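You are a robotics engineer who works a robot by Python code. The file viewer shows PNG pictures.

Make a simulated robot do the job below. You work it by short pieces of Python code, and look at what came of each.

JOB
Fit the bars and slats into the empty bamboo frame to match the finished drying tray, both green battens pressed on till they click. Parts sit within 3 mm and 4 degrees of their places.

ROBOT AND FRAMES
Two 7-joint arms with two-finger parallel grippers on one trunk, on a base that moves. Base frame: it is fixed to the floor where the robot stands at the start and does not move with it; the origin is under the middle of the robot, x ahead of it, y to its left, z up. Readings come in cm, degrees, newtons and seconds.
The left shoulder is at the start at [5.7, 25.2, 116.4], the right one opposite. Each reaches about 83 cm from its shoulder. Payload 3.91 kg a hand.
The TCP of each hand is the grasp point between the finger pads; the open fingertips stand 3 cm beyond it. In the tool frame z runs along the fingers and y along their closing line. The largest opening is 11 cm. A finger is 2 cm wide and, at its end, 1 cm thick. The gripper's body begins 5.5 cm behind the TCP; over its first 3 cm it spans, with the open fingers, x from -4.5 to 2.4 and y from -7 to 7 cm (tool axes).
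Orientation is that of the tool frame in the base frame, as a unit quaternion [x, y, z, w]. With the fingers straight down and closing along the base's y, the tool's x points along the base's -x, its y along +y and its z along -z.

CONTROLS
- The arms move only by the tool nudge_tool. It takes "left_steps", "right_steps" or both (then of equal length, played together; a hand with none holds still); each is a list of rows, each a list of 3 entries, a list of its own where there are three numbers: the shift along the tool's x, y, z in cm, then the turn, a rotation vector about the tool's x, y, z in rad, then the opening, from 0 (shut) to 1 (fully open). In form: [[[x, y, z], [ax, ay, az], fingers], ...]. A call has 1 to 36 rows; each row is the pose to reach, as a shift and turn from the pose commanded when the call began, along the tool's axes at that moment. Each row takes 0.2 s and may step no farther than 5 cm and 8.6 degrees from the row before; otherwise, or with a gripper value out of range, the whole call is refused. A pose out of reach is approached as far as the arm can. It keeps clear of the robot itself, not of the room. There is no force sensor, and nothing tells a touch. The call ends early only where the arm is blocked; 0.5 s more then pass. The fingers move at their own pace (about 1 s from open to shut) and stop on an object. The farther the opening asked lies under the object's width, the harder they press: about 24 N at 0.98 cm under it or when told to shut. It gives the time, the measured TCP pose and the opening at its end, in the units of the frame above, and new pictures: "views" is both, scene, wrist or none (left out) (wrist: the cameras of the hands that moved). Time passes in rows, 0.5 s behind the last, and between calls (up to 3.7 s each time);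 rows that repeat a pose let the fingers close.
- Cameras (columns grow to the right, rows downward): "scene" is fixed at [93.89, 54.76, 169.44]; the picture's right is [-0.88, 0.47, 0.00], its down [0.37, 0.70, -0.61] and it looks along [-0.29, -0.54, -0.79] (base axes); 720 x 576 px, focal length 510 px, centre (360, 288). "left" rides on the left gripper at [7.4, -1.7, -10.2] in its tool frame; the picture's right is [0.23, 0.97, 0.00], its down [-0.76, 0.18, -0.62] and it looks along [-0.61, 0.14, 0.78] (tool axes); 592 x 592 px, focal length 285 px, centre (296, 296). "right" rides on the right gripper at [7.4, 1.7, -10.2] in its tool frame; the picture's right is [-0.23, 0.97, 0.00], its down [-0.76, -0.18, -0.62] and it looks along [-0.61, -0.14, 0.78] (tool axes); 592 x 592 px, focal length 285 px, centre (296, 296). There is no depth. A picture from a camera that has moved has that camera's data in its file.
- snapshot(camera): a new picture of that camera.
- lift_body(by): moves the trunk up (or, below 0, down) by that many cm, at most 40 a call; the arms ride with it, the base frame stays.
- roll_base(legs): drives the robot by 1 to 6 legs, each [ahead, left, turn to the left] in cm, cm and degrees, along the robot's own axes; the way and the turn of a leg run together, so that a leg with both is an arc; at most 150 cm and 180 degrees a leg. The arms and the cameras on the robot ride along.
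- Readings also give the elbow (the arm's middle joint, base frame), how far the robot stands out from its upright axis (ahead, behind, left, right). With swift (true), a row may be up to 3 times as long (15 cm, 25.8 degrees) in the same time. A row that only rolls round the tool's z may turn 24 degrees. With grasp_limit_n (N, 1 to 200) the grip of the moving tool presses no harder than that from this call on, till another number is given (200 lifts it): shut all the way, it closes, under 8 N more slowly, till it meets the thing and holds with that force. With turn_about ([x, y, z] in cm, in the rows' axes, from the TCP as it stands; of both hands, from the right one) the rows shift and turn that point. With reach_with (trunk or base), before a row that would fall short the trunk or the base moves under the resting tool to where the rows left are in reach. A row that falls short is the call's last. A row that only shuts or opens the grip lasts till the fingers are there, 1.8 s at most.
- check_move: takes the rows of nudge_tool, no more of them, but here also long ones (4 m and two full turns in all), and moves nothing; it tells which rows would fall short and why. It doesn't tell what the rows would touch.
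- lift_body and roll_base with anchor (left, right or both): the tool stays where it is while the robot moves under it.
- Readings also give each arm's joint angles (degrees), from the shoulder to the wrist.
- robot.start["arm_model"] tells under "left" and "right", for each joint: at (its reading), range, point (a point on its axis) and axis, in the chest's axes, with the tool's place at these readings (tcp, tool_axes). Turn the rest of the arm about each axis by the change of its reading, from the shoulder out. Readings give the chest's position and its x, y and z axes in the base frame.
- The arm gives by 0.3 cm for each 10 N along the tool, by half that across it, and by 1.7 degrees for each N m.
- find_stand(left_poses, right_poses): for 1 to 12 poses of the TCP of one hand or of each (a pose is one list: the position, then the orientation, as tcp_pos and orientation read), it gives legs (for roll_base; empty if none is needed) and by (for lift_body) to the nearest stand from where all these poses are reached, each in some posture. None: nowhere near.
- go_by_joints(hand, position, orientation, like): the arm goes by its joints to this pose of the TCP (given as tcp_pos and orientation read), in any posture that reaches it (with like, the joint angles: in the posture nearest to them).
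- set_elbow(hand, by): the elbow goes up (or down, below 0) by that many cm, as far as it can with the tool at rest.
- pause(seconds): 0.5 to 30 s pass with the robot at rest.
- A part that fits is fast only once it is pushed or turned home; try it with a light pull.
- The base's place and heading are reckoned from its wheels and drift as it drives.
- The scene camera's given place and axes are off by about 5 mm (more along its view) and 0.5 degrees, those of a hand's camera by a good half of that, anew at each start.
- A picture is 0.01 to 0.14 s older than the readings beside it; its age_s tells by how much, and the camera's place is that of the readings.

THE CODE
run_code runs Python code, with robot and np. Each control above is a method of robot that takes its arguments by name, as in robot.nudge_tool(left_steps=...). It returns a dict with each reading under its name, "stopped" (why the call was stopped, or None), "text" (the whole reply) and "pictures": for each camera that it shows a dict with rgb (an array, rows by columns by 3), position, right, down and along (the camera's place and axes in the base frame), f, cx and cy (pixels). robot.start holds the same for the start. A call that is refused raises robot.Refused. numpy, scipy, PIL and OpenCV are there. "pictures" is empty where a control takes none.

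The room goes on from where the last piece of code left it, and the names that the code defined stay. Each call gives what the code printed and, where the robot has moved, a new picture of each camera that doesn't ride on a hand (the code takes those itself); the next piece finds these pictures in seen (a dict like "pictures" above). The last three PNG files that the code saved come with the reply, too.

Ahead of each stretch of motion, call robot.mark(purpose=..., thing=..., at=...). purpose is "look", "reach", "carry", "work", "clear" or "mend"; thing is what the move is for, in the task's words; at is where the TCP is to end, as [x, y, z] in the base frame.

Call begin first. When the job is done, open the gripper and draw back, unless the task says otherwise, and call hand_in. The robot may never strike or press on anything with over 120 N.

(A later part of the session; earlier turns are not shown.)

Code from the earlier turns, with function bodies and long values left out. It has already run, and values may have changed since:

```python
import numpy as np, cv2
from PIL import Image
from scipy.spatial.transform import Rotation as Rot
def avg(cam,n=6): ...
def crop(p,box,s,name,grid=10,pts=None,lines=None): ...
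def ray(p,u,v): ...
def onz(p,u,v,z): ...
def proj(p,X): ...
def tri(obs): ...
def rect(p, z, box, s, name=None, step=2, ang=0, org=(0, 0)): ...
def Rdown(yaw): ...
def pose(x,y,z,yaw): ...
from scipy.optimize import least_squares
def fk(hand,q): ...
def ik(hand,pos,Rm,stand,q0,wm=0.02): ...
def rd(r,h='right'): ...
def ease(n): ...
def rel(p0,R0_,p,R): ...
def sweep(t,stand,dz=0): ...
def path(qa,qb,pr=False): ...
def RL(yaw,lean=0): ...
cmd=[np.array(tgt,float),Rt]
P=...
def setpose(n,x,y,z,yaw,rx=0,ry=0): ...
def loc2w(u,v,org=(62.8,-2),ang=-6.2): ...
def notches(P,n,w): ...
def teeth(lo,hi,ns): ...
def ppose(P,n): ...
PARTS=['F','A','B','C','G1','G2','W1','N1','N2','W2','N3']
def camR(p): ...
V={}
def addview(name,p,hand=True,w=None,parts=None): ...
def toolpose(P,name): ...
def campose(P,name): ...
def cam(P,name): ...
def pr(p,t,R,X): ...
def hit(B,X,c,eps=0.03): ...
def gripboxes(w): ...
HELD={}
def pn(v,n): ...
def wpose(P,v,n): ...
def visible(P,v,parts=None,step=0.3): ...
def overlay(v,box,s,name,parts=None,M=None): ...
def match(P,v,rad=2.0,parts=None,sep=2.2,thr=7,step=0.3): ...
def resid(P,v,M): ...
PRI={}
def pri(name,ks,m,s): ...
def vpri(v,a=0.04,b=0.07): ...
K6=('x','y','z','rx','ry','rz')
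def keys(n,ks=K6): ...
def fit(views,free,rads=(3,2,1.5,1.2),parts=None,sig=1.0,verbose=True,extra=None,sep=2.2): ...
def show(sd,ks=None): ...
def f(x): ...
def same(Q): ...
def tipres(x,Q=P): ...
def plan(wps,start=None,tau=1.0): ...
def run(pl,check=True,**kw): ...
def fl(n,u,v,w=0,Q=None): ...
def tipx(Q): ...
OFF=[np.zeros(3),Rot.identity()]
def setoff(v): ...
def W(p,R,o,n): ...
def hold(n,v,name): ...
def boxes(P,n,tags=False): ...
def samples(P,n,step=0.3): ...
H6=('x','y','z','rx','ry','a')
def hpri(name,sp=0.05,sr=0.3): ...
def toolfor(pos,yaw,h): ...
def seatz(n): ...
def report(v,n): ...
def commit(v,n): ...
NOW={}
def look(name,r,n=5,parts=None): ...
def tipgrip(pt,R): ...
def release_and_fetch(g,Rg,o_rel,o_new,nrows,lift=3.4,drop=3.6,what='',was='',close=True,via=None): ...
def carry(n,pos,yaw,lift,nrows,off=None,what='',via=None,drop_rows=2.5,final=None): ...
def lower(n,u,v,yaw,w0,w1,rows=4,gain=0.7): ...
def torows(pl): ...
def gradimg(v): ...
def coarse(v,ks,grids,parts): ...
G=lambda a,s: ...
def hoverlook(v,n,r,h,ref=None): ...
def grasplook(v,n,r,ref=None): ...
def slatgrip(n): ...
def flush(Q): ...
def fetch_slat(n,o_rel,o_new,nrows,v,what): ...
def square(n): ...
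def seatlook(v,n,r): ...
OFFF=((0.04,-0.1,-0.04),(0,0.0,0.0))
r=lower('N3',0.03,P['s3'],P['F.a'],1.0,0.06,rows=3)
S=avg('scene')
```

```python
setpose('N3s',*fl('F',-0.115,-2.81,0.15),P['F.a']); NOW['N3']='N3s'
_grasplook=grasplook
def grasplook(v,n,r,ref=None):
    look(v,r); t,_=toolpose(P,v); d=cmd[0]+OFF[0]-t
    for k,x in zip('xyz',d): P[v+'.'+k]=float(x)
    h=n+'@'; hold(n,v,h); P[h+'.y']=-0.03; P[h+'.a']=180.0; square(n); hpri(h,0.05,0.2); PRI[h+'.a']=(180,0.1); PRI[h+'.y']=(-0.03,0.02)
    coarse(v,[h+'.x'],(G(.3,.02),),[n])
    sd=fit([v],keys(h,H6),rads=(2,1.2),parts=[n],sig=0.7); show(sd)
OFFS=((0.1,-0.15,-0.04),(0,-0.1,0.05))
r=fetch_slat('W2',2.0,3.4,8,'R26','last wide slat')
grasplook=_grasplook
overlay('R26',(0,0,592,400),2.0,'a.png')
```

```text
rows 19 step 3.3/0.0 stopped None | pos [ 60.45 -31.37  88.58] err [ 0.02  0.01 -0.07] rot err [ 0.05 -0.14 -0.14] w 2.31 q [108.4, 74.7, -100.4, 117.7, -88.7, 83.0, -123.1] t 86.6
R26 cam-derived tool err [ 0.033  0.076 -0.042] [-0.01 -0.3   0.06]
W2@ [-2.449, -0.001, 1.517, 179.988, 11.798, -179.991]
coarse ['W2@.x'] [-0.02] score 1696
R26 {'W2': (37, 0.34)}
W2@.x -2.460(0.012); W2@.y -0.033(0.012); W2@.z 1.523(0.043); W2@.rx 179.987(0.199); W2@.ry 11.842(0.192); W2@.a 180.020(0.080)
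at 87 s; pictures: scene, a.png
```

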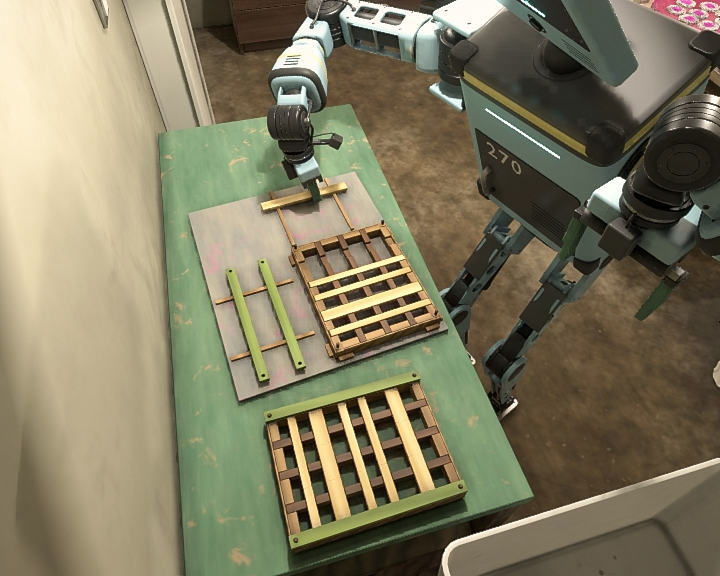

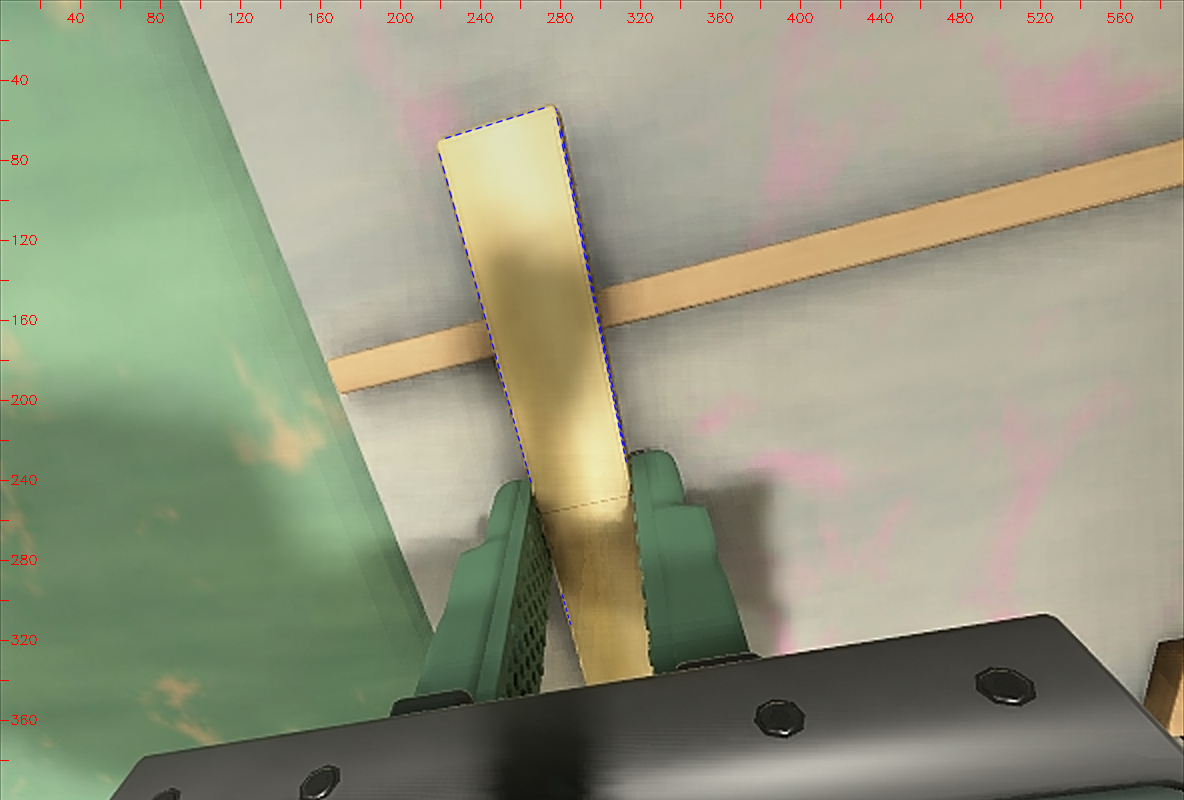

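```python
OFFF=((0.08,-0.13,-0.06),(0.05,0.0,-0.05))
r=carry('W2',fl('F',0,P['s4'],1.35),P['F.a'],5.0,7.5,off=OFFF,what='last wide slat to its notches',final=1.2)
hoverlook('R27','W2',r,'W2@'); print('target v',P['s4'])
overlay('R27',(0,0,592,400),2.0,'a.png')
```

```text
rows 15 step 2.8/0.0 stopped None | pos [59.96 -9.52 91.04] err [ 0.07  0.14 -0.04] rot err [ 0.1   0.23 -0.23] w 2.31 q [111.2, 41.0, -98.6, 115.5, -84.5, 81.7, -92.2] t 89.9
R27 cam-derived tool err [ 0.033 -0.059 -0.061] [-0.01  0.06  0.03]
coarse ['R27.x', 'R27.y', 'R27.z'] [-0.    0.05  0.  ] score 12841
R27 {'F': (104, 0.11), 'B': (95, 0.15), 'C': (43, 0.27), 'W1': (54, 0.19), 'N2': (95, 0.29), 'N3': (100, 0.42)}
R27.x 0.041(0.006); R27.y -0.002(0.006); R27.z -0.064(0.010); R27.rx 0.038(0.049); R27.ry 0.046(0.055); R27.rz -0.102(0.023)
offset [ 0.074 -0.06  -0.125] [ 0.03  0.1  -0.08]
R27 {'W2': (36, 0.23)}
W2@.x -2.467(0.012); W2@.y -0.035(0.012); W2@.z 1.510(0.043); W2@.rx 179.993(0.199); W2@.ry 11.804(0.192); W2@.a 180.009(0.079)
W2 in frame: u,v,w [-0.007 -8.261  1.293] rx,ry,yaw [-0.02  0.14 -0.02]
target v -8.326207256491667
at 90 s; pictures: scene, a.png
```

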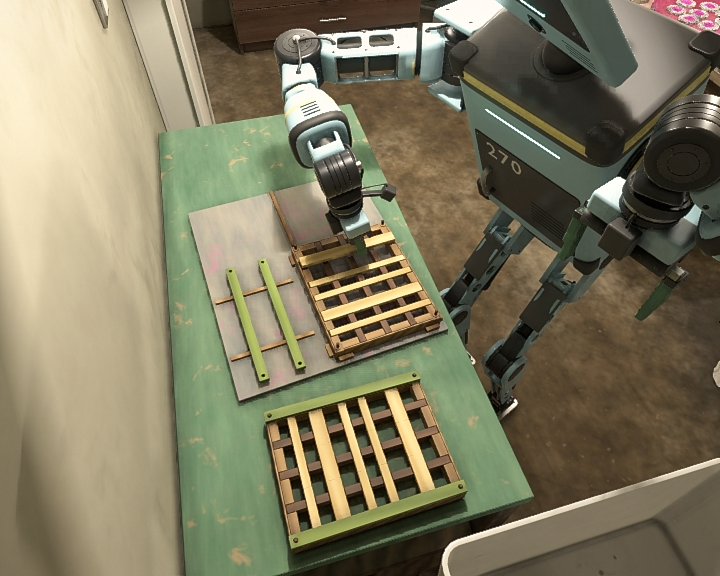

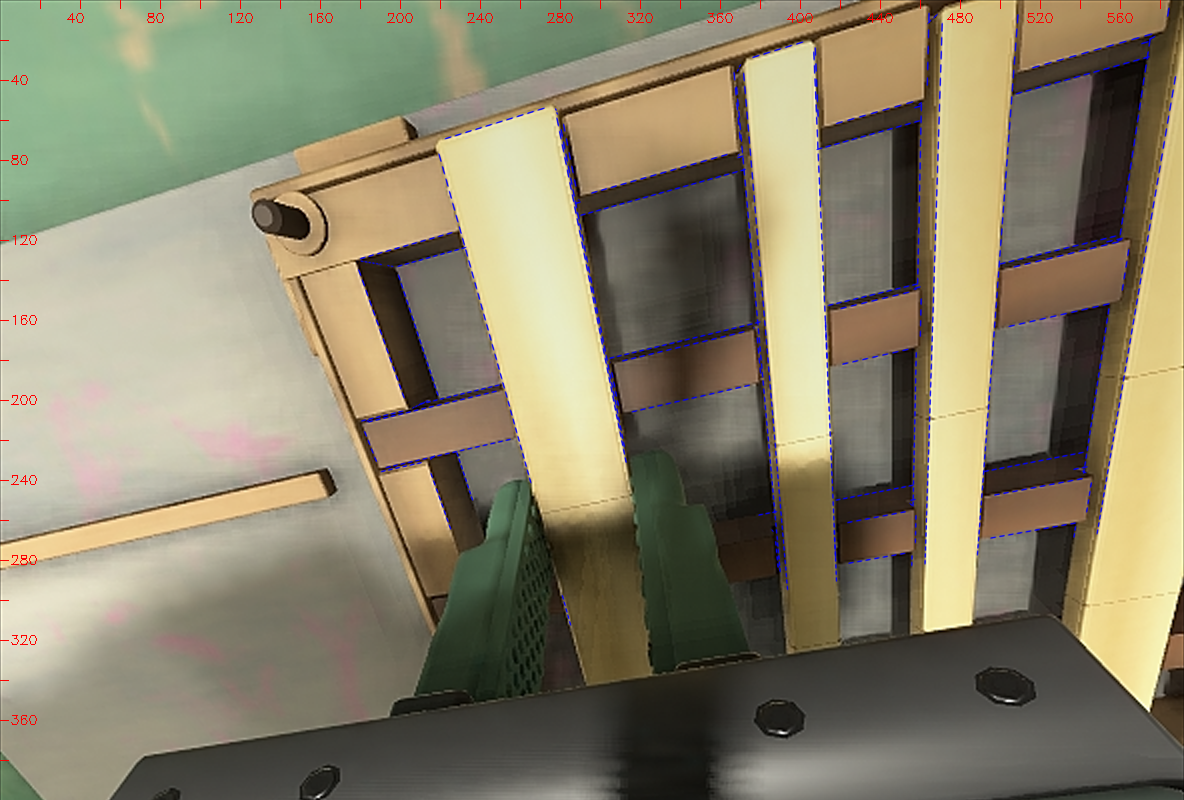

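```python
r=lower('W2',0.02,P['s4']+0.01,P['F.a'],1.0,0.06,rows=3)
l,e=seatlook('R28','W2',r)
overlay('R28',(100,0,492,360),2.5,'a.png')
S=avg('scene'); crop(S,(280,200,460,380),5,'b.png')
crop(V['R18']['p'],(480,170,592,400),6,'c.png',grid=10)
```

```text
rows 6 step 0.3/0.1 stopped None | pos [59.9  -9.62 89.76] err [-0.01  0.09 -0.08] rot err [-0.01  0.22 -0.12] w 2.31 q [109.9, 41.0, -99.2, 115.1, -85.9, 80.8, -92.4] t 91.3
R28 cam-derived tool err [ 0.127  0.145 -0.099] [ 0.02  0.2  -0.  ]
coarse ['R28.x', 'R28.y', 'R28.z'] [-0.05 -0.    0.1 ] score 11446
R28 {'F': (106, 0.11), 'B': (92, 0.15), 'C': (30, 0.27), 'W1': (27, 0.33), 'N2': (89, 0.32), 'N3': (95, 0.43)}
offset [ 0.026 -0.052 -0.087] [ 0.08  0.24 -0.08]
W2 in frame: u,v,w [-0.033 -8.312  0.093] rx,ry,yaw [ 0.03  0.18 -0.  ]
at 91 s; pictures: scene, a.png, b.png, c.png
```

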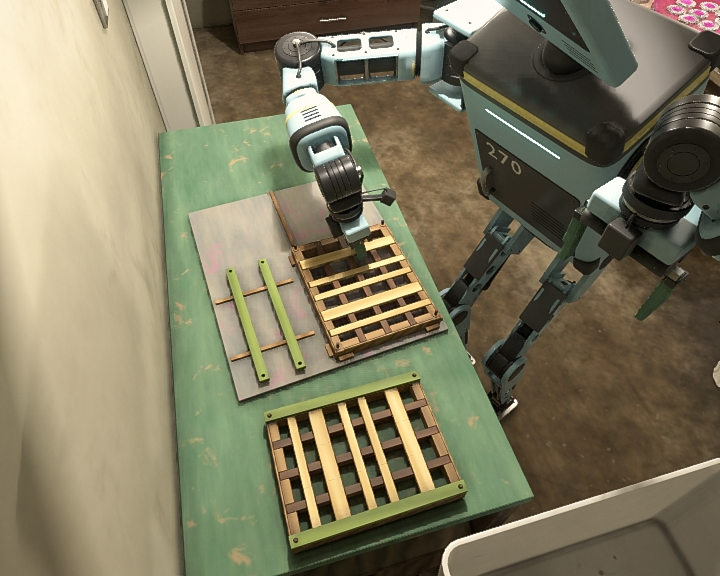

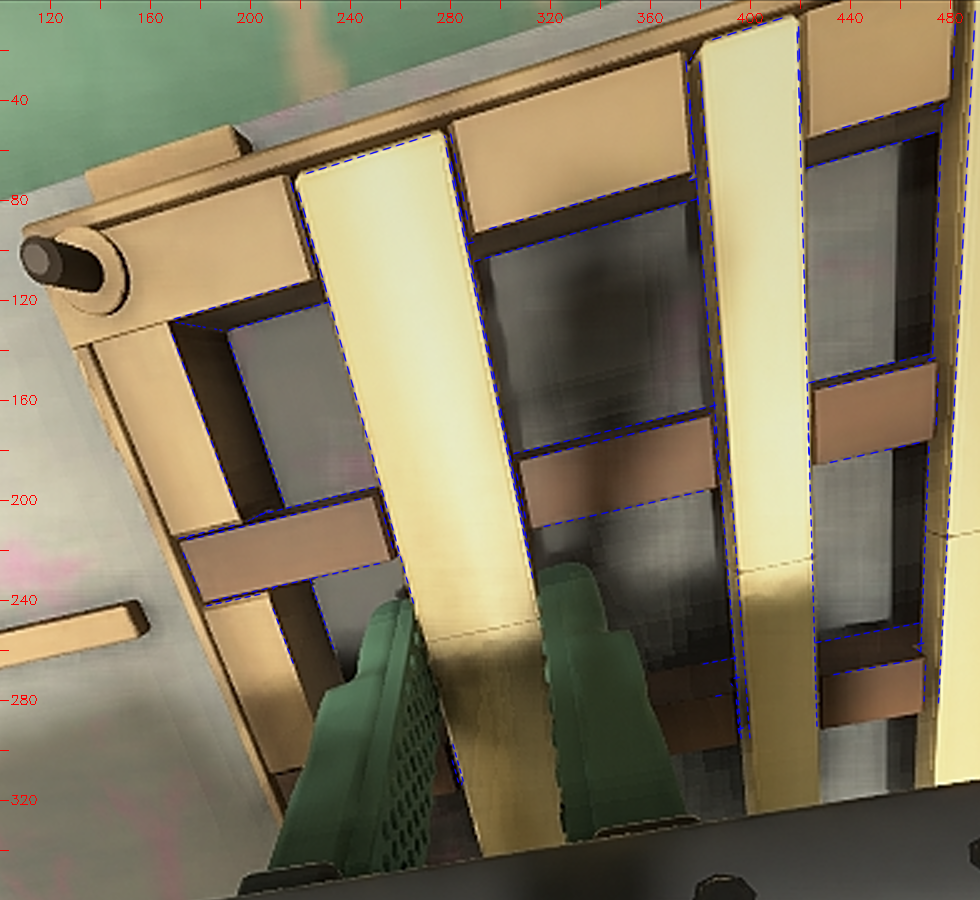

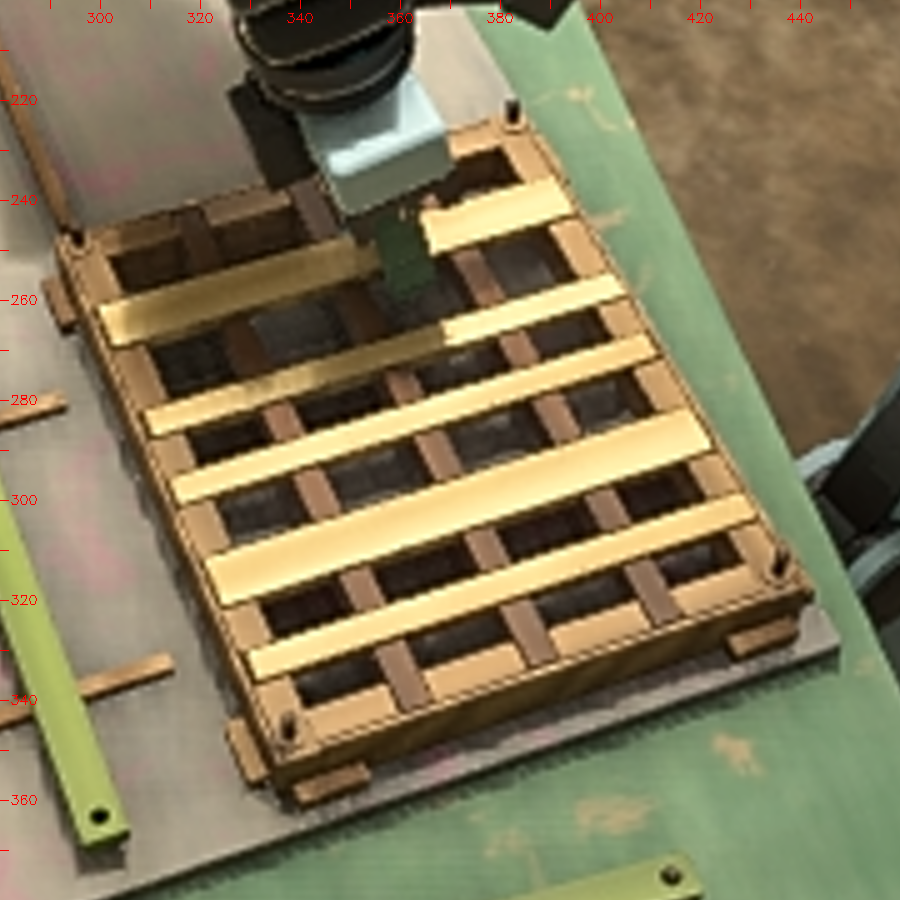

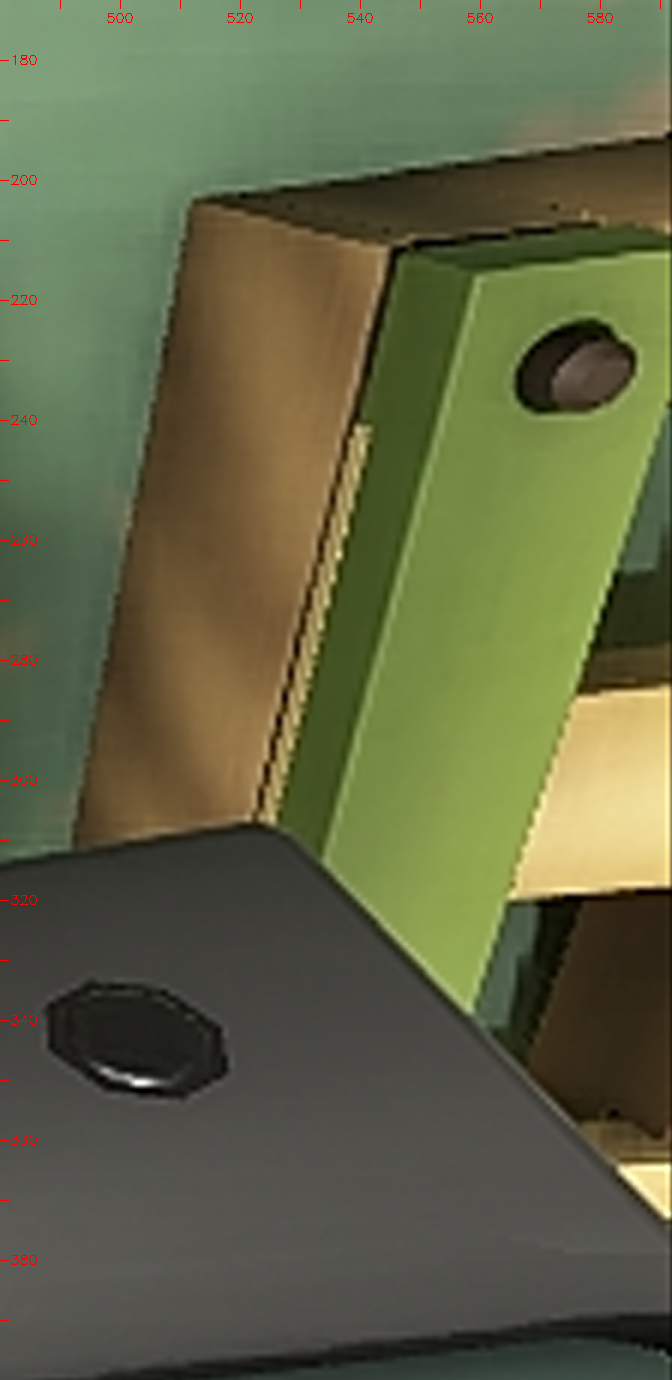

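```python
setpose('W2s',*fl('F',-0.03,-8.31,0.13),P['F.a'])
def circ(n,u,v,w,rad,Q=None,view=None):
    a=np.linspace(0,2*np.pi,25); t,R=(wpose(Q or P,view,n) if view else ppose(Q or P,n))
    return t+np.stack([u+rad*np.cos(a),v+rad*np.sin(a),np.full_like(a,w)],1)@R.T
def tile(v,X,half=22,s=9,circs=(),gam=0.75):
    c=cam(P,v); uv=proj(c,X); x0,y0=int(uv[0])-half,int(uv[1])-half
    L=[]
    for C in circs:
        q=proj(c,C); L+=[(q[i],q[i+1]) for i in range(0,len(q)-1,2)]
    im=crop((255*(V[v]['p']['rgb']/255.)**gam).astype(np.uint8),(x0,y0,x0+2*half,y0+2*half),s,None,grid=5,lines=L)
    cv2.putText(im,v,(im.shape[1]-50,im.shape[0]-10),cv2.FONT_HERSHEY_SIMPLEX,0.6,(255,255,0),2); return im
def grid_(ims,n,name):
    while len(ims)%n: ims.append(np.zeros_like(ims[0]))
    Image.fromarray(np.vstack([np.hstack(ims[i:i+n]) for i in range(0,len(ims),n)])).save(name)
pu,pv,ph=10.0,13.0,1.4
def pinc(su,sv): return [circ('F',su*pu,sv*pv,ph,0.2),circ('F',su*pu,sv*pv,0.15,0.3),circ('F',su*pu,sv*pv,0.15,0.65)]
L=[('R15',-1,1),('R18',-1,1),('R19',-1,1),('R2',-1,1),('R24',-1,-1),('R27',-1,-1),('R28',-1,-1),('R2',1,1)]
grid_([tile(v,fl('F',su*pu,sv*pv,0.6),half=28,s=7,circs=pinc(su,sv)) for v,su,sv in L],4,'a.png')
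L=[('R1','G1',-1),('R1','G2',-1),('R2','G1',1),('S0','G1',1),('S0','G1',-1),('S0','G2',1),('S0','G2',-1)]
grid_([tile(v,fl(n,0,sv*pv,0),half=12,s=16,circs=[circ(n,0,sv*pv,0,0.38)]) for v,n,sv in L],4,'b.png')
```

```text
at 91 s; pictures: a.png, b.png
```

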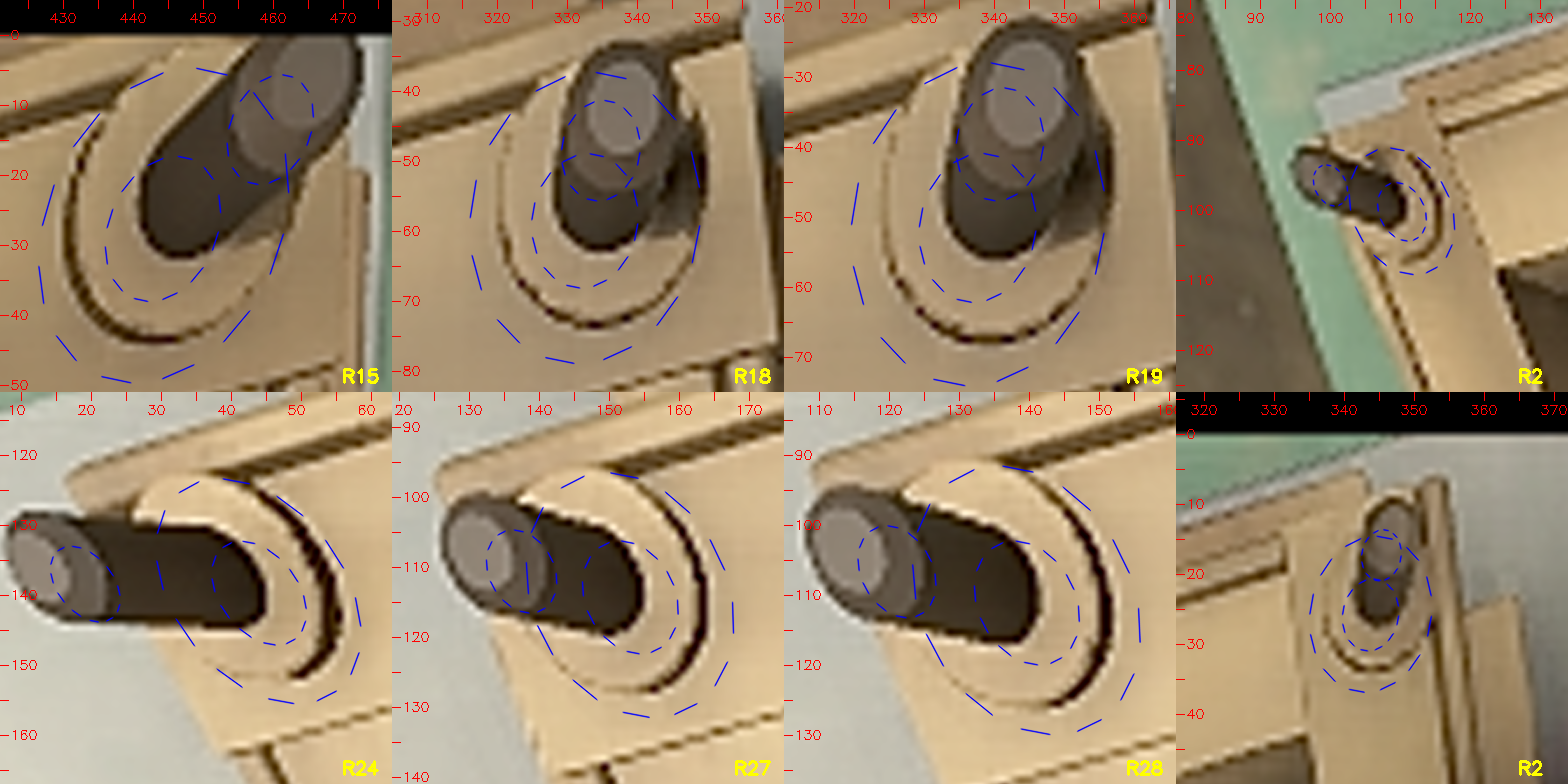

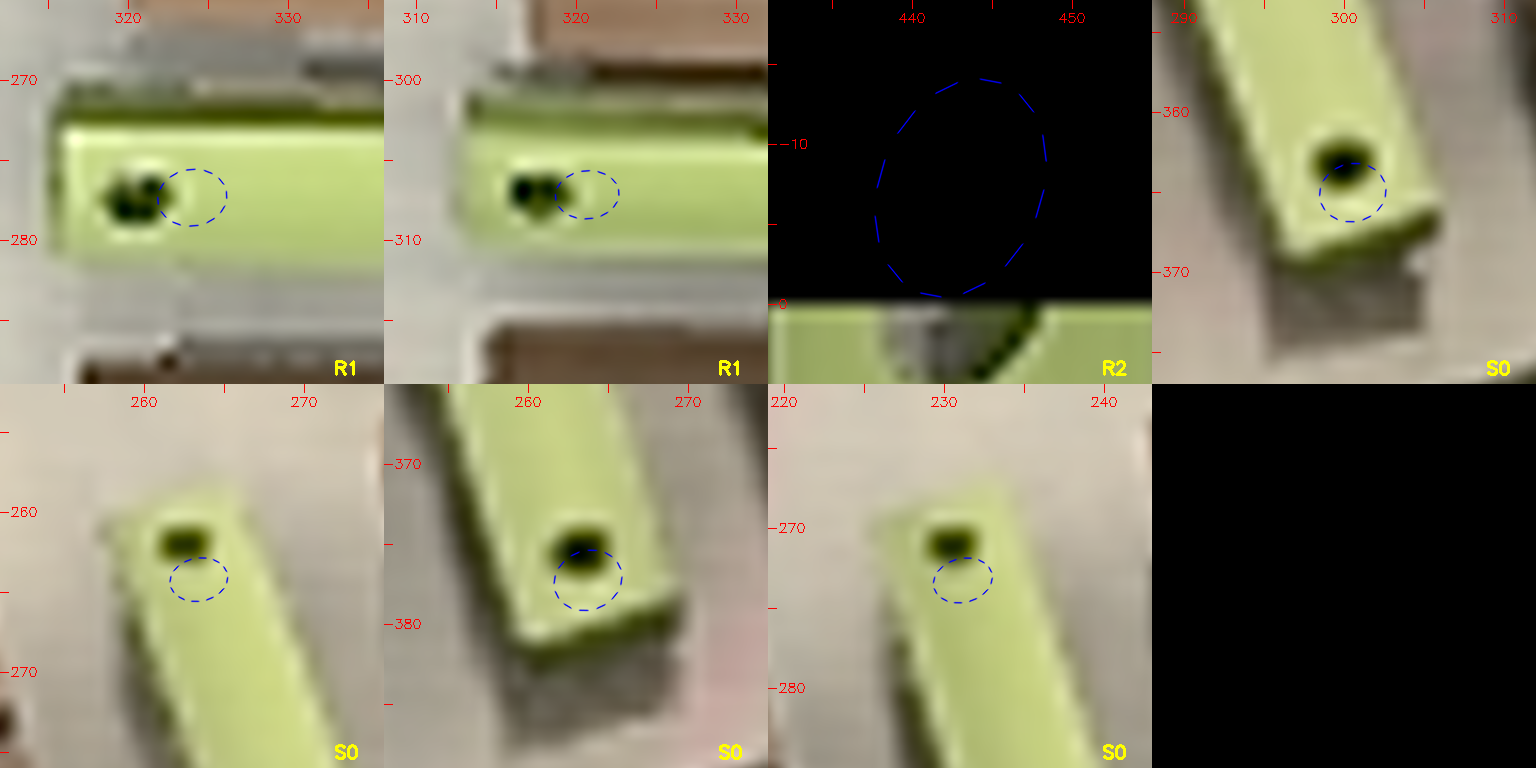

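```python
ob=[('R15',-1,1,465.3,6.4),('R18',-1,1,337.7,42.3),('R19',-1,1,344.4,32.9),('R2',-1,1,97.4,94.4),('R24',-1,-1,12.4,135.0),('R27',-1,-1,132.0,107.6),('R28',-1,-1,115.4,102.9),('R2',1,1,347.4,12.3),('R1',-1,-1,341.5,80.5)]
s=least_squares(lambda x:np.concatenate([proj(cam(P,v),fl('F',su*x[0],sv*x[1],x[2]))-(a,b) for v,su,sv,a,b in ob]),[10,13,1.5]); print(s.x,s.fun.round(1))
pu,pv,ph=s.x
tf,Rf=ppose(P,'F')
for v,n,a,b in [('R1','G1',320.6,277.5),('R1','G2',317.7,307.1),('S0','G1',299.8,363.3),('S0','G1',262.5,262.0),('S0','G2',263.3,375.5),('S0','G2',230.5,271.0),('R2','G1',442.3,5.3),('S0','G1',301.3,367.6),('S0','G2',264.5,380),('R1','G1',315.8,277.3)]:
    print(v,n,(Rf.T@(onz(cam(P,v),a,b,P[n+'.z'])-tf)).round(3))
for n in PARTS: print(n,(Rf.T@(ppose(P,n)[0]-tf)).round(3),round(P[n+'.a']-P['F.a'],2))
def pinc(su,sv): return [circ('F',su*pu,sv*pv,ph,0.19),circ('F',su*pu,sv*pv,ph-0.2,0.28),circ('F',su*pu,sv*pv,0.15,0.28),circ('F',su*pu,sv*pv,0.15,0.6)]
L=[('R15',-1,1),('R18',-1,1),('R19',-1,1),('R2',-1,1),('R24',-1,-1),('R27',-1,-1),('R28',-1,-1),('R2',1,1)]
grid_([tile(v,fl('F',su*pu,sv*pv,0.6),half=28,s=7,circs=pinc(su,sv)) for v,su,sv in L],4,'a.png')
```

```text
[10.12865932 13.13045231  1.48768161] [-0.3 -0.1  0.4 -0.2  0.2 -0.5 -0.2  0.4  0.3  0.8 -0.1 -0.1 -0.7  0.3 -0.4  1.5  0.4 -0.1]
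R1 G1 [ 17.633 -13.107  -1.009]
R1 G2 [ 24.508 -13.123  -1.01 ]
S0 G1 [17.61  13.096 -1.009]
S0 G1 [ 17.61  -13.183  -1.009]
S0 G2 [24.505 13.077 -1.01 ]
S0 G2 [ 24.506 -13.208  -1.01 ]
R2 G1 [17.515 12.781 -1.009]
S0 G1 [17.624 14.048 -1.009]
S0 G2 [24.541 14.032 -1.01 ]
R1 G1 [ 17.613 -13.955  -1.009]
F [0. 0. 0.] 0.0
A [14.133 -0.006 -0.097] -0.01
B [21.051 -0.031 -0.098] 179.96
C [27.971 -0.002 -0.095] -0.03
G1 [17.589  0.492 -1.009] -0.01
G2 [24.518  0.452 -1.01 ] -0.02
W1 [  2.808 -18.054  -1.039] -0.01
N1 [  2.813 -22.048  -1.037] -0.04
N2 [  2.809 -25.752  -1.041] 0.0
W2 [  2.801 -29.859  -1.042] 0.02
N3 [  2.795 -33.858  -1.035] 0.1
at 91 s; pictures: a.png
```

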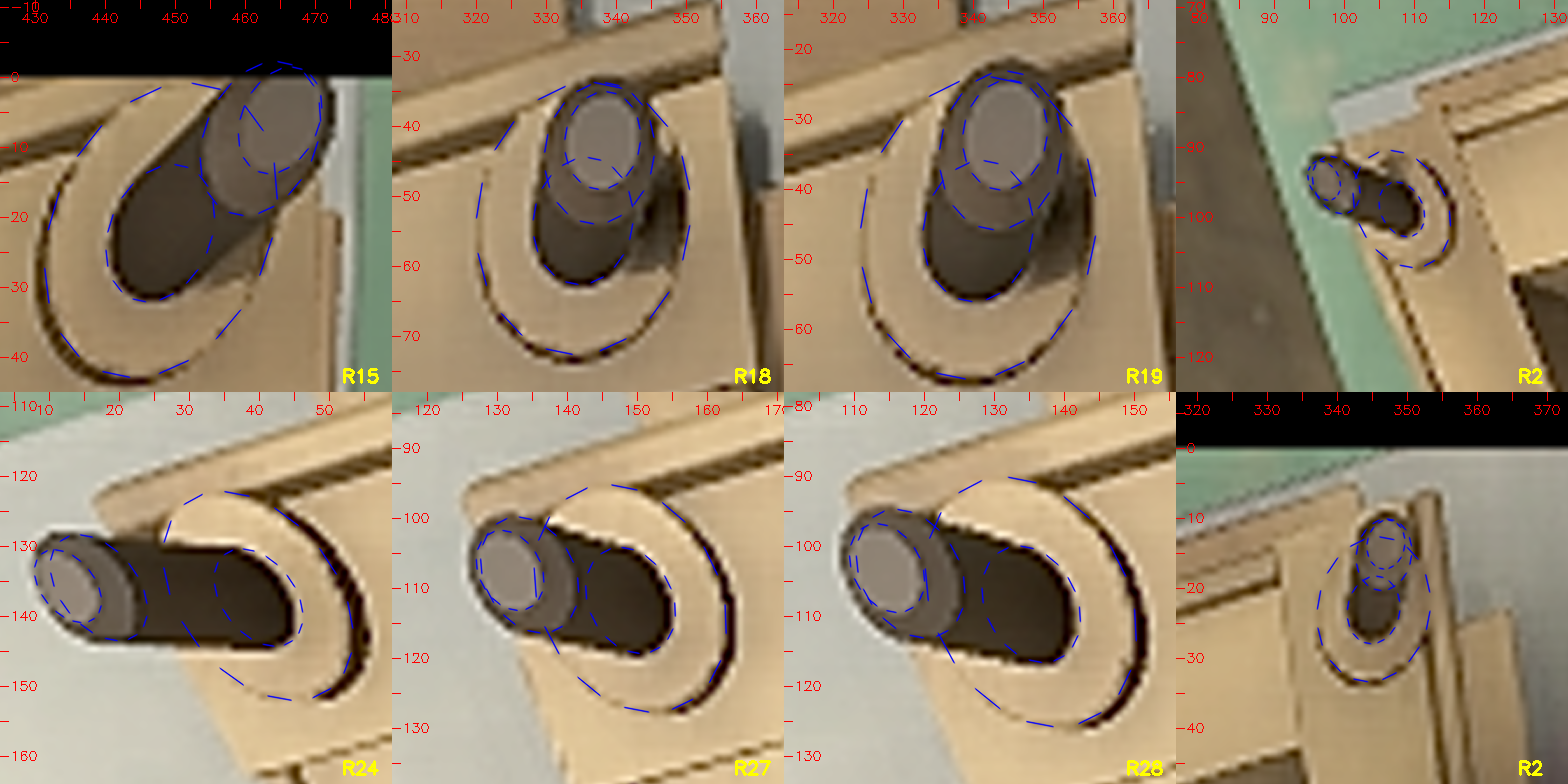

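```python
NOW['W2']='W2s'
for n,u in(('G1',17.6),('G2',24.515)):
    x=fl('F',u,0.0); P[n+'.x'],P[n+'.y']=float(x[0]),float(x[1]); P[n+'.a']=P['F.a']
P['tl']=14.0
def fetch_batten(n,o_rel,nrows,v,what,offs,lift=3.3,first=True):
    Rg=RL(P[n+'.a']-90); g=fl(n,0,-1.0,-0.75+3.0)
    now=cmd[0].copy(); Rn=cmd[1]
    OFF[0]=np.array(offs[0]); OFF[1]=Rot.from_rotvec(np.radians(offs[1]))
    pl0=[(now,Rn,o_rel),(now,Rn,o_rel)] if first else []
    pl=plan([(now+[0,0,lift],Rn,o_rel,2),W(g+[0,0,4.4],Rg,3.0,nrows),W(g,Rg,3.0,3)],start=(now,Rn,o_rel),tau=0.8)
    robot.mark(purpose='reach',thing=what,at=list(map(float,g)))
    r=run(pl0+pl); 
    look(v,r); t,_=toolpose(P,v); d=cmd[0]+OFF[0]-t
    for k,x in zip('xyz',d): P[v+'.'+k]=float(x)
    coarse(v,keys(v,'xyz'),(G(.3,.05),G(.3,.05),G(.2,.1)),PARTS); vpri(v,0.12,0.08)
    sd=fit([v],keys(v),rads=(2,1.5,1.2),sig=0.7); show(sd); setoff(v)
    hold(n,v,n+'@'); del HELD[(v,n)]
    return r
r=fetch_batten('G1',3.0,12,'R29','first green batten',((0.1,-0.08,-0.04),(-0.08,0,0.25)),lift=3.6)
overlay('R29',(0,0,592,400),2.4,'a.png')
```

```text
rows 21 step 1.7/7.4 stopped None | pos [80.39 -4.49 89.07] err [0.17 0.   0.12] rot err [-0.24  0.01  0.2 ] w 3.0 q [110.2, 19.3, -99.8, 66.7, -88.9, 78.6, -28.1] t 96.1
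R29 cam-derived tool err [ 0.116 -0.135  0.044] [-0.23 -0.08  0.41]
coarse ['R29.x', 'R29.y', 'R29.z'] [0.05 0.05 0.2 ] score 10759
R29 {'F': (20, 0.23), 'A': (33, 0.11), 'C': (9, 0.15), 'G1': (50, 0.15), 'G2': (114, 0.16), 'W1': (22, 0.27), 'N2': (65, 0.2), 'N3': (92, 0.12)}
R29.x 0.030(0.005); R29.y 0.071(0.007); R29.z 0.078(0.006); R29.rx 0.004(0.060); R29.ry -0.000(0.035); R29.rz -0.009(0.034)
offset [ 0.146 -0.064  0.122] [-0.23 -0.08  0.4 ]
G1@ [0.985, -0.045, 2.409, -179.862, -0.096, 90.149]
at 96 s; pictures: scene, a.png
```

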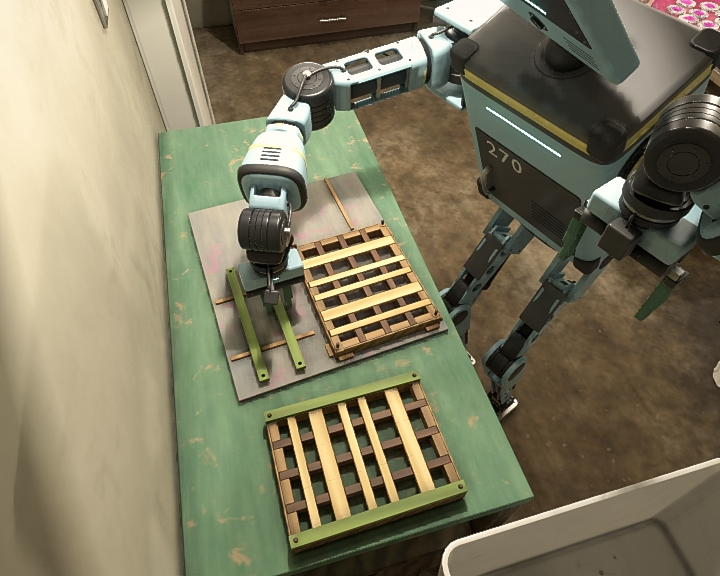

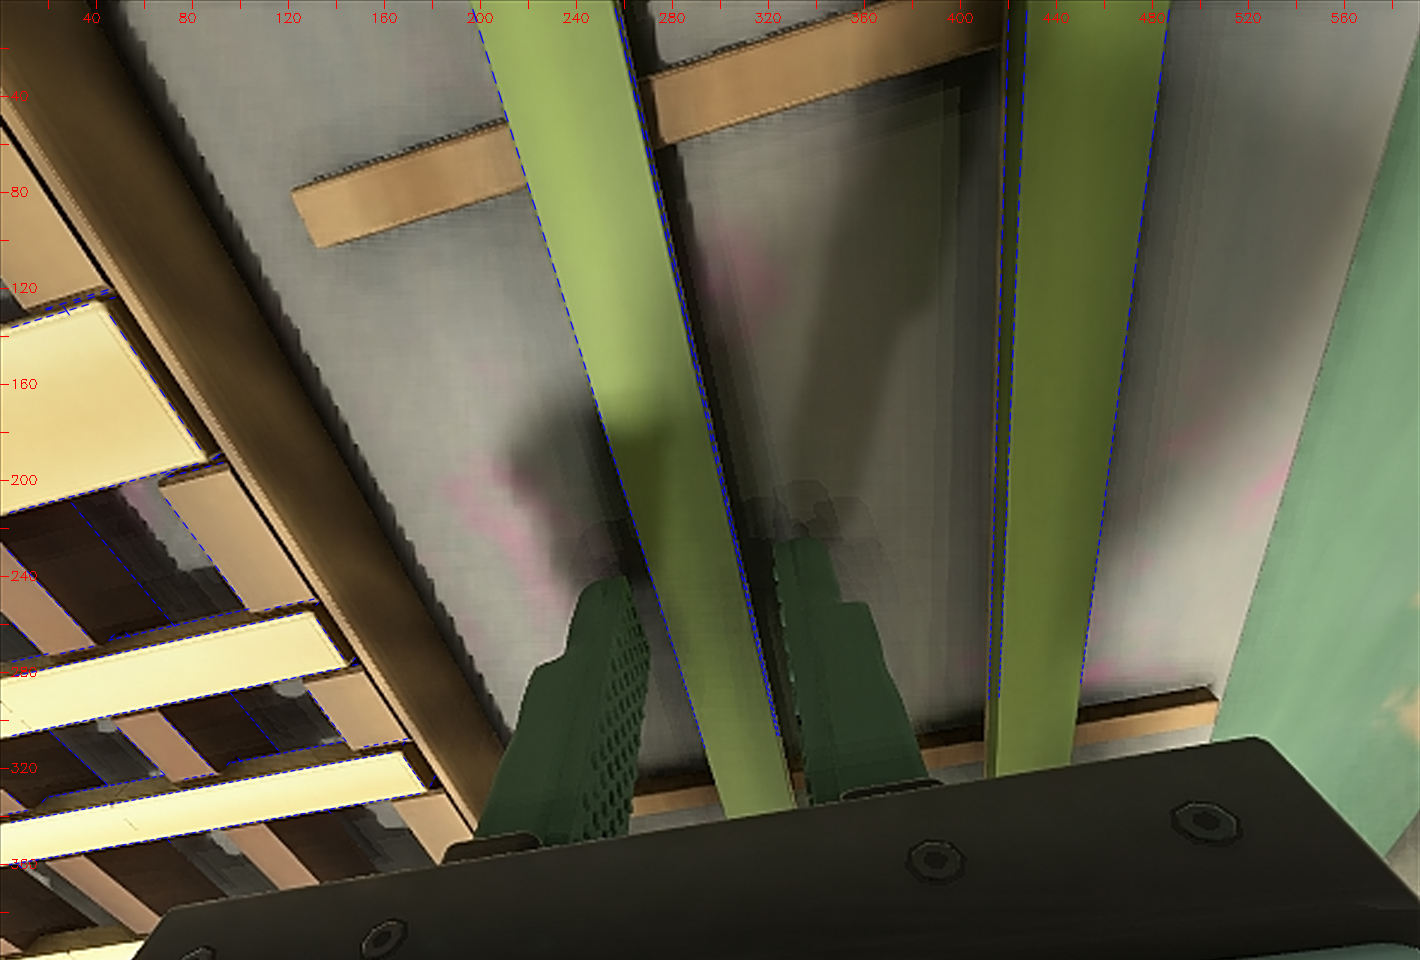

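```python
def close_batten(n,v,depth=0.77):
    Rg=RL(P[n+'.a']-90); g=fl(n,0,-1.0,-depth+3.0); w=W(g,Rg,0,1)
    Rc=Rot.from_rotvec(0.6*(w[1]*cmd[1].inv()).as_rotvec())*cmd[1]
    r=run([(w[0],Rc,3.0),(w[0],Rc,3.0),(w[0],Rc,0.0)])
    look(v,r); ref=[m for m in PARTS if m!=n]
    t,_=toolpose(P,v); d=cmd[0]+OFF[0]-t
    for k,x in zip('xyz',d): P[v+'.'+k]=float(x)
    coarse(v,keys(v,'xyz'),(G(.2,.05),G(.2,.05),G(.2,.1)),ref); vpri(v,0.12,0.08)
    sd=fit([v],keys(v),rads=(2,1.5,1.2),parts=ref,sig=0.7); show(sd); setoff(v)
    h=n+'@'; hold(n,v,h); P[h+'.y']=-0.02; P[h+'.ry']=0.; hpri(h,0.03,0.15); PRI[h+'.x']=(P[h+'.x'],0.02); PRI[h+'.a']=(90,0.15)
    sd=fit([v],keys(h,H6),rads=(3,2,1.2),parts=[n],sig=0.7); show(sd); return r
r=close_batten('G1','R30')
g2=V['R30']['p']['rgb']; V['R30']['p']['rgb']=(255*(g2/255.)**0.65).astype(np.uint8); overlay('R30',(0,0,440,380),3,'a.png'); V['R30']['p']['rgb']=g2
```

```text
rows 3 step 0.2/0.1 stopped None | pos [80.2  -4.47 88.9 ] err [0.03 0.04 0.13] rot err [-0.25 -0.12 -0.2 ] w 1.67 q [110.0, 19.3, -99.9, 66.8, -89.0, 78.4, -27.4] t 97.0
R30 cam-derived tool err [ 0.124 -0.065  0.2  ] [-0.35 -0.12  0.05]
coarse ['R30.x', 'R30.y', 'R30.z'] [-0.05  0.1   0.  ] score 7324
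R30 {'F': (18, 0.25), 'A': (31, 0.11), 'C': (9, 0.15), 'G2': (113, 0.16), 'W1': (19, 0.37), 'N2': (68, 0.16), 'N3': (54, 0.13)}
R30.x -0.023(0.007); R30.y 0.058(0.008); R30.z -0.114(0.008); R30.rx 0.008(0.064); R30.ry -0.003(0.048); R30.rz -0.055(0.040)
offset [ 0.102 -0.007  0.086] [-0.35 -0.12 -0.  ]
G1@ [0.955, 0.041, 2.192, -179.832, -0.091, 89.657]
R30 {'G1': (41, 0.19)}
G1@.x 0.955(0.020); G1@.y -0.022(0.010); G1@.z 2.192(0.029); G1@.rx -179.816(0.147); G1@.ry 0.009(0.150); G1@.a 89.929(0.084)
at 97 s; pictures: scene, a.png
```

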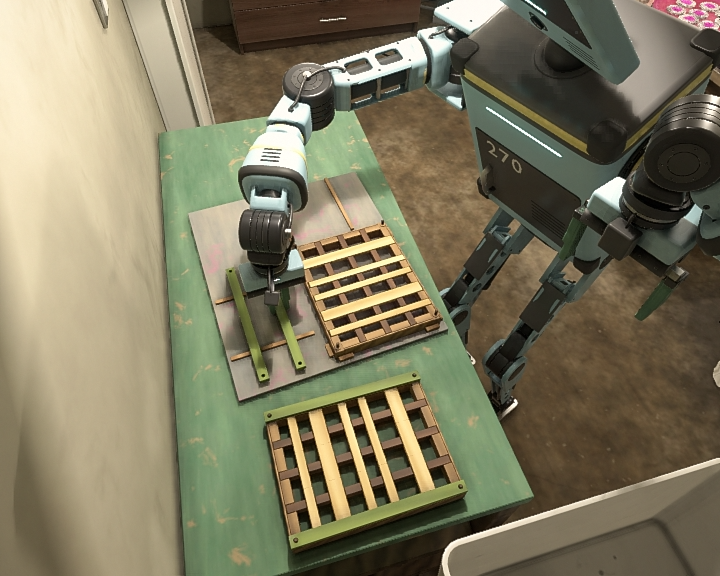

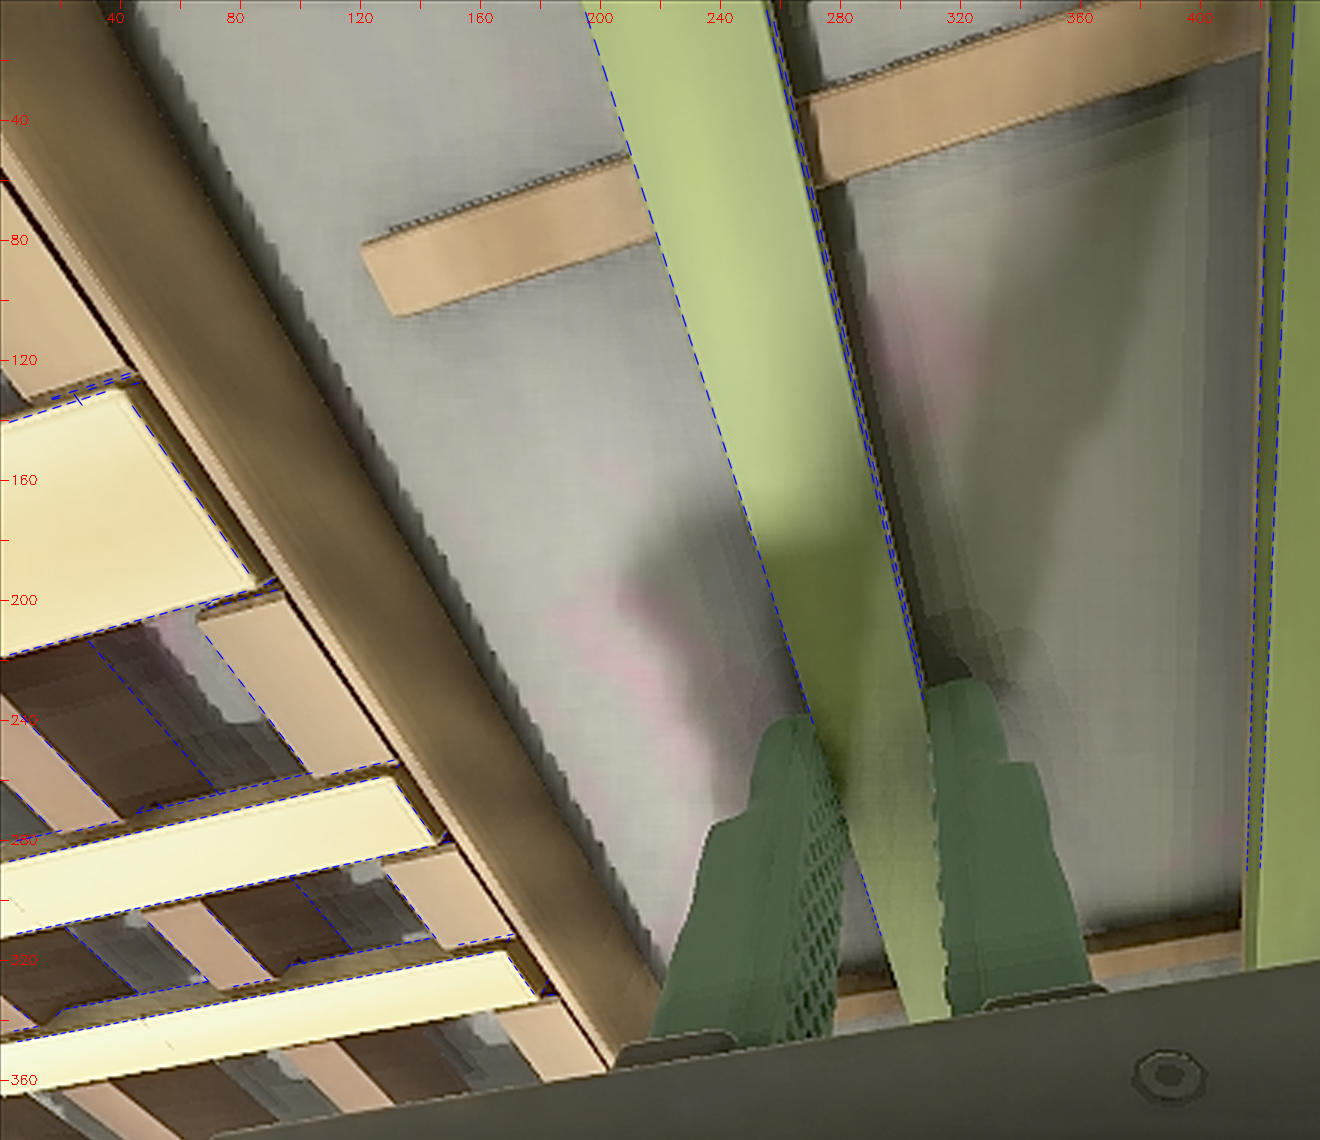

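```python
r=carry('G1',fl('F',pu,0,2.75),P['F.a'],5.0,3,off=((0.06,-0.06,0.03),(-0.15,0,0.1)),what='first green batten onto the far pins',final=1.75,drop_rows=2)
hoverlook('R31','G1',r,'G1@'); print('target u',pu)
g2=V['R31']['p']['rgb']; V['R31']['p']['rgb']=(255*(g2/255.)**0.65).astype(np.uint8); overlay('R31',(0,0,592,380),2.5,'a.png'); V['R31']['p']['rgb']=g2
S=avg('scene'); addview('S2',S,hand=False)
for k in K6: P['S2.'+k]=P['S0.'+k]
t,R=wpose(P,'R31','G1'); e=Rot.from_matrix(R).as_euler('xyz',degrees=True); setpose('tmp',*t,e[2],e[0],e[1])
grid_([tile('S2',fl('tmp',0,s*pv,0),half=16,s=18,circs=[circ('tmp',0,s*pv,0,0.36)],gam=0.7) for s in(1,-1)],2,'b.png')
```

```text
rows 10 step 2.4/0.1 stopped None | pos [72.87 -3.65 92.63] err [0.02 0.04 0.04] rot err [-0.05 -0.1  -0.36] w 1.67 q [115.7, 25.8, -100.5, 89.4, -88.5, 80.3, -11.8] t 99.3
R31 cam-derived tool err [-0.002 -0.056  0.084] [-0.06 -0.05 -0.18]
coarse ['R31.x', 'R31.y', 'R31.z'] [-0. -0.  0.] score 18134
R31 {'F': (38, 0.16), 'A': (65, 0.21), 'B': (61, 0.17), 'C': (70, 0.08), 'G2': (117, 0.08), 'W1': (61, 0.26), 'N1': (41, 0.16), 'N2': (139, 0.42), 'W2': (21, 0.16), 'N3': (125, 0.17)}
R31.x 0.038(0.007); R31.y -0.015(0.006); R31.z -0.007(0.004); R31.rx -0.048(0.041); R31.ry -0.038(0.023); R31.rz -0.006(0.023)
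offset [ 0.036 -0.071  0.077] [-0.1  -0.09 -0.18]
R31 {'G1': (39, 0.15)}
G1@.x 0.955(0.020); G1@.y -0.026(0.010); G1@.z 2.195(0.029); G1@.rx -179.813(0.146); G1@.ry 0.004(0.150); G1@.a 89.854(0.079)
G1 in frame: u,v,w [10.11  -0.011  2.794] rx,ry,yaw [ 0.06 -0.08 -0.21]
target u 10.128659318864628
at 99 s; pictures: scene, a.png, b.png
```

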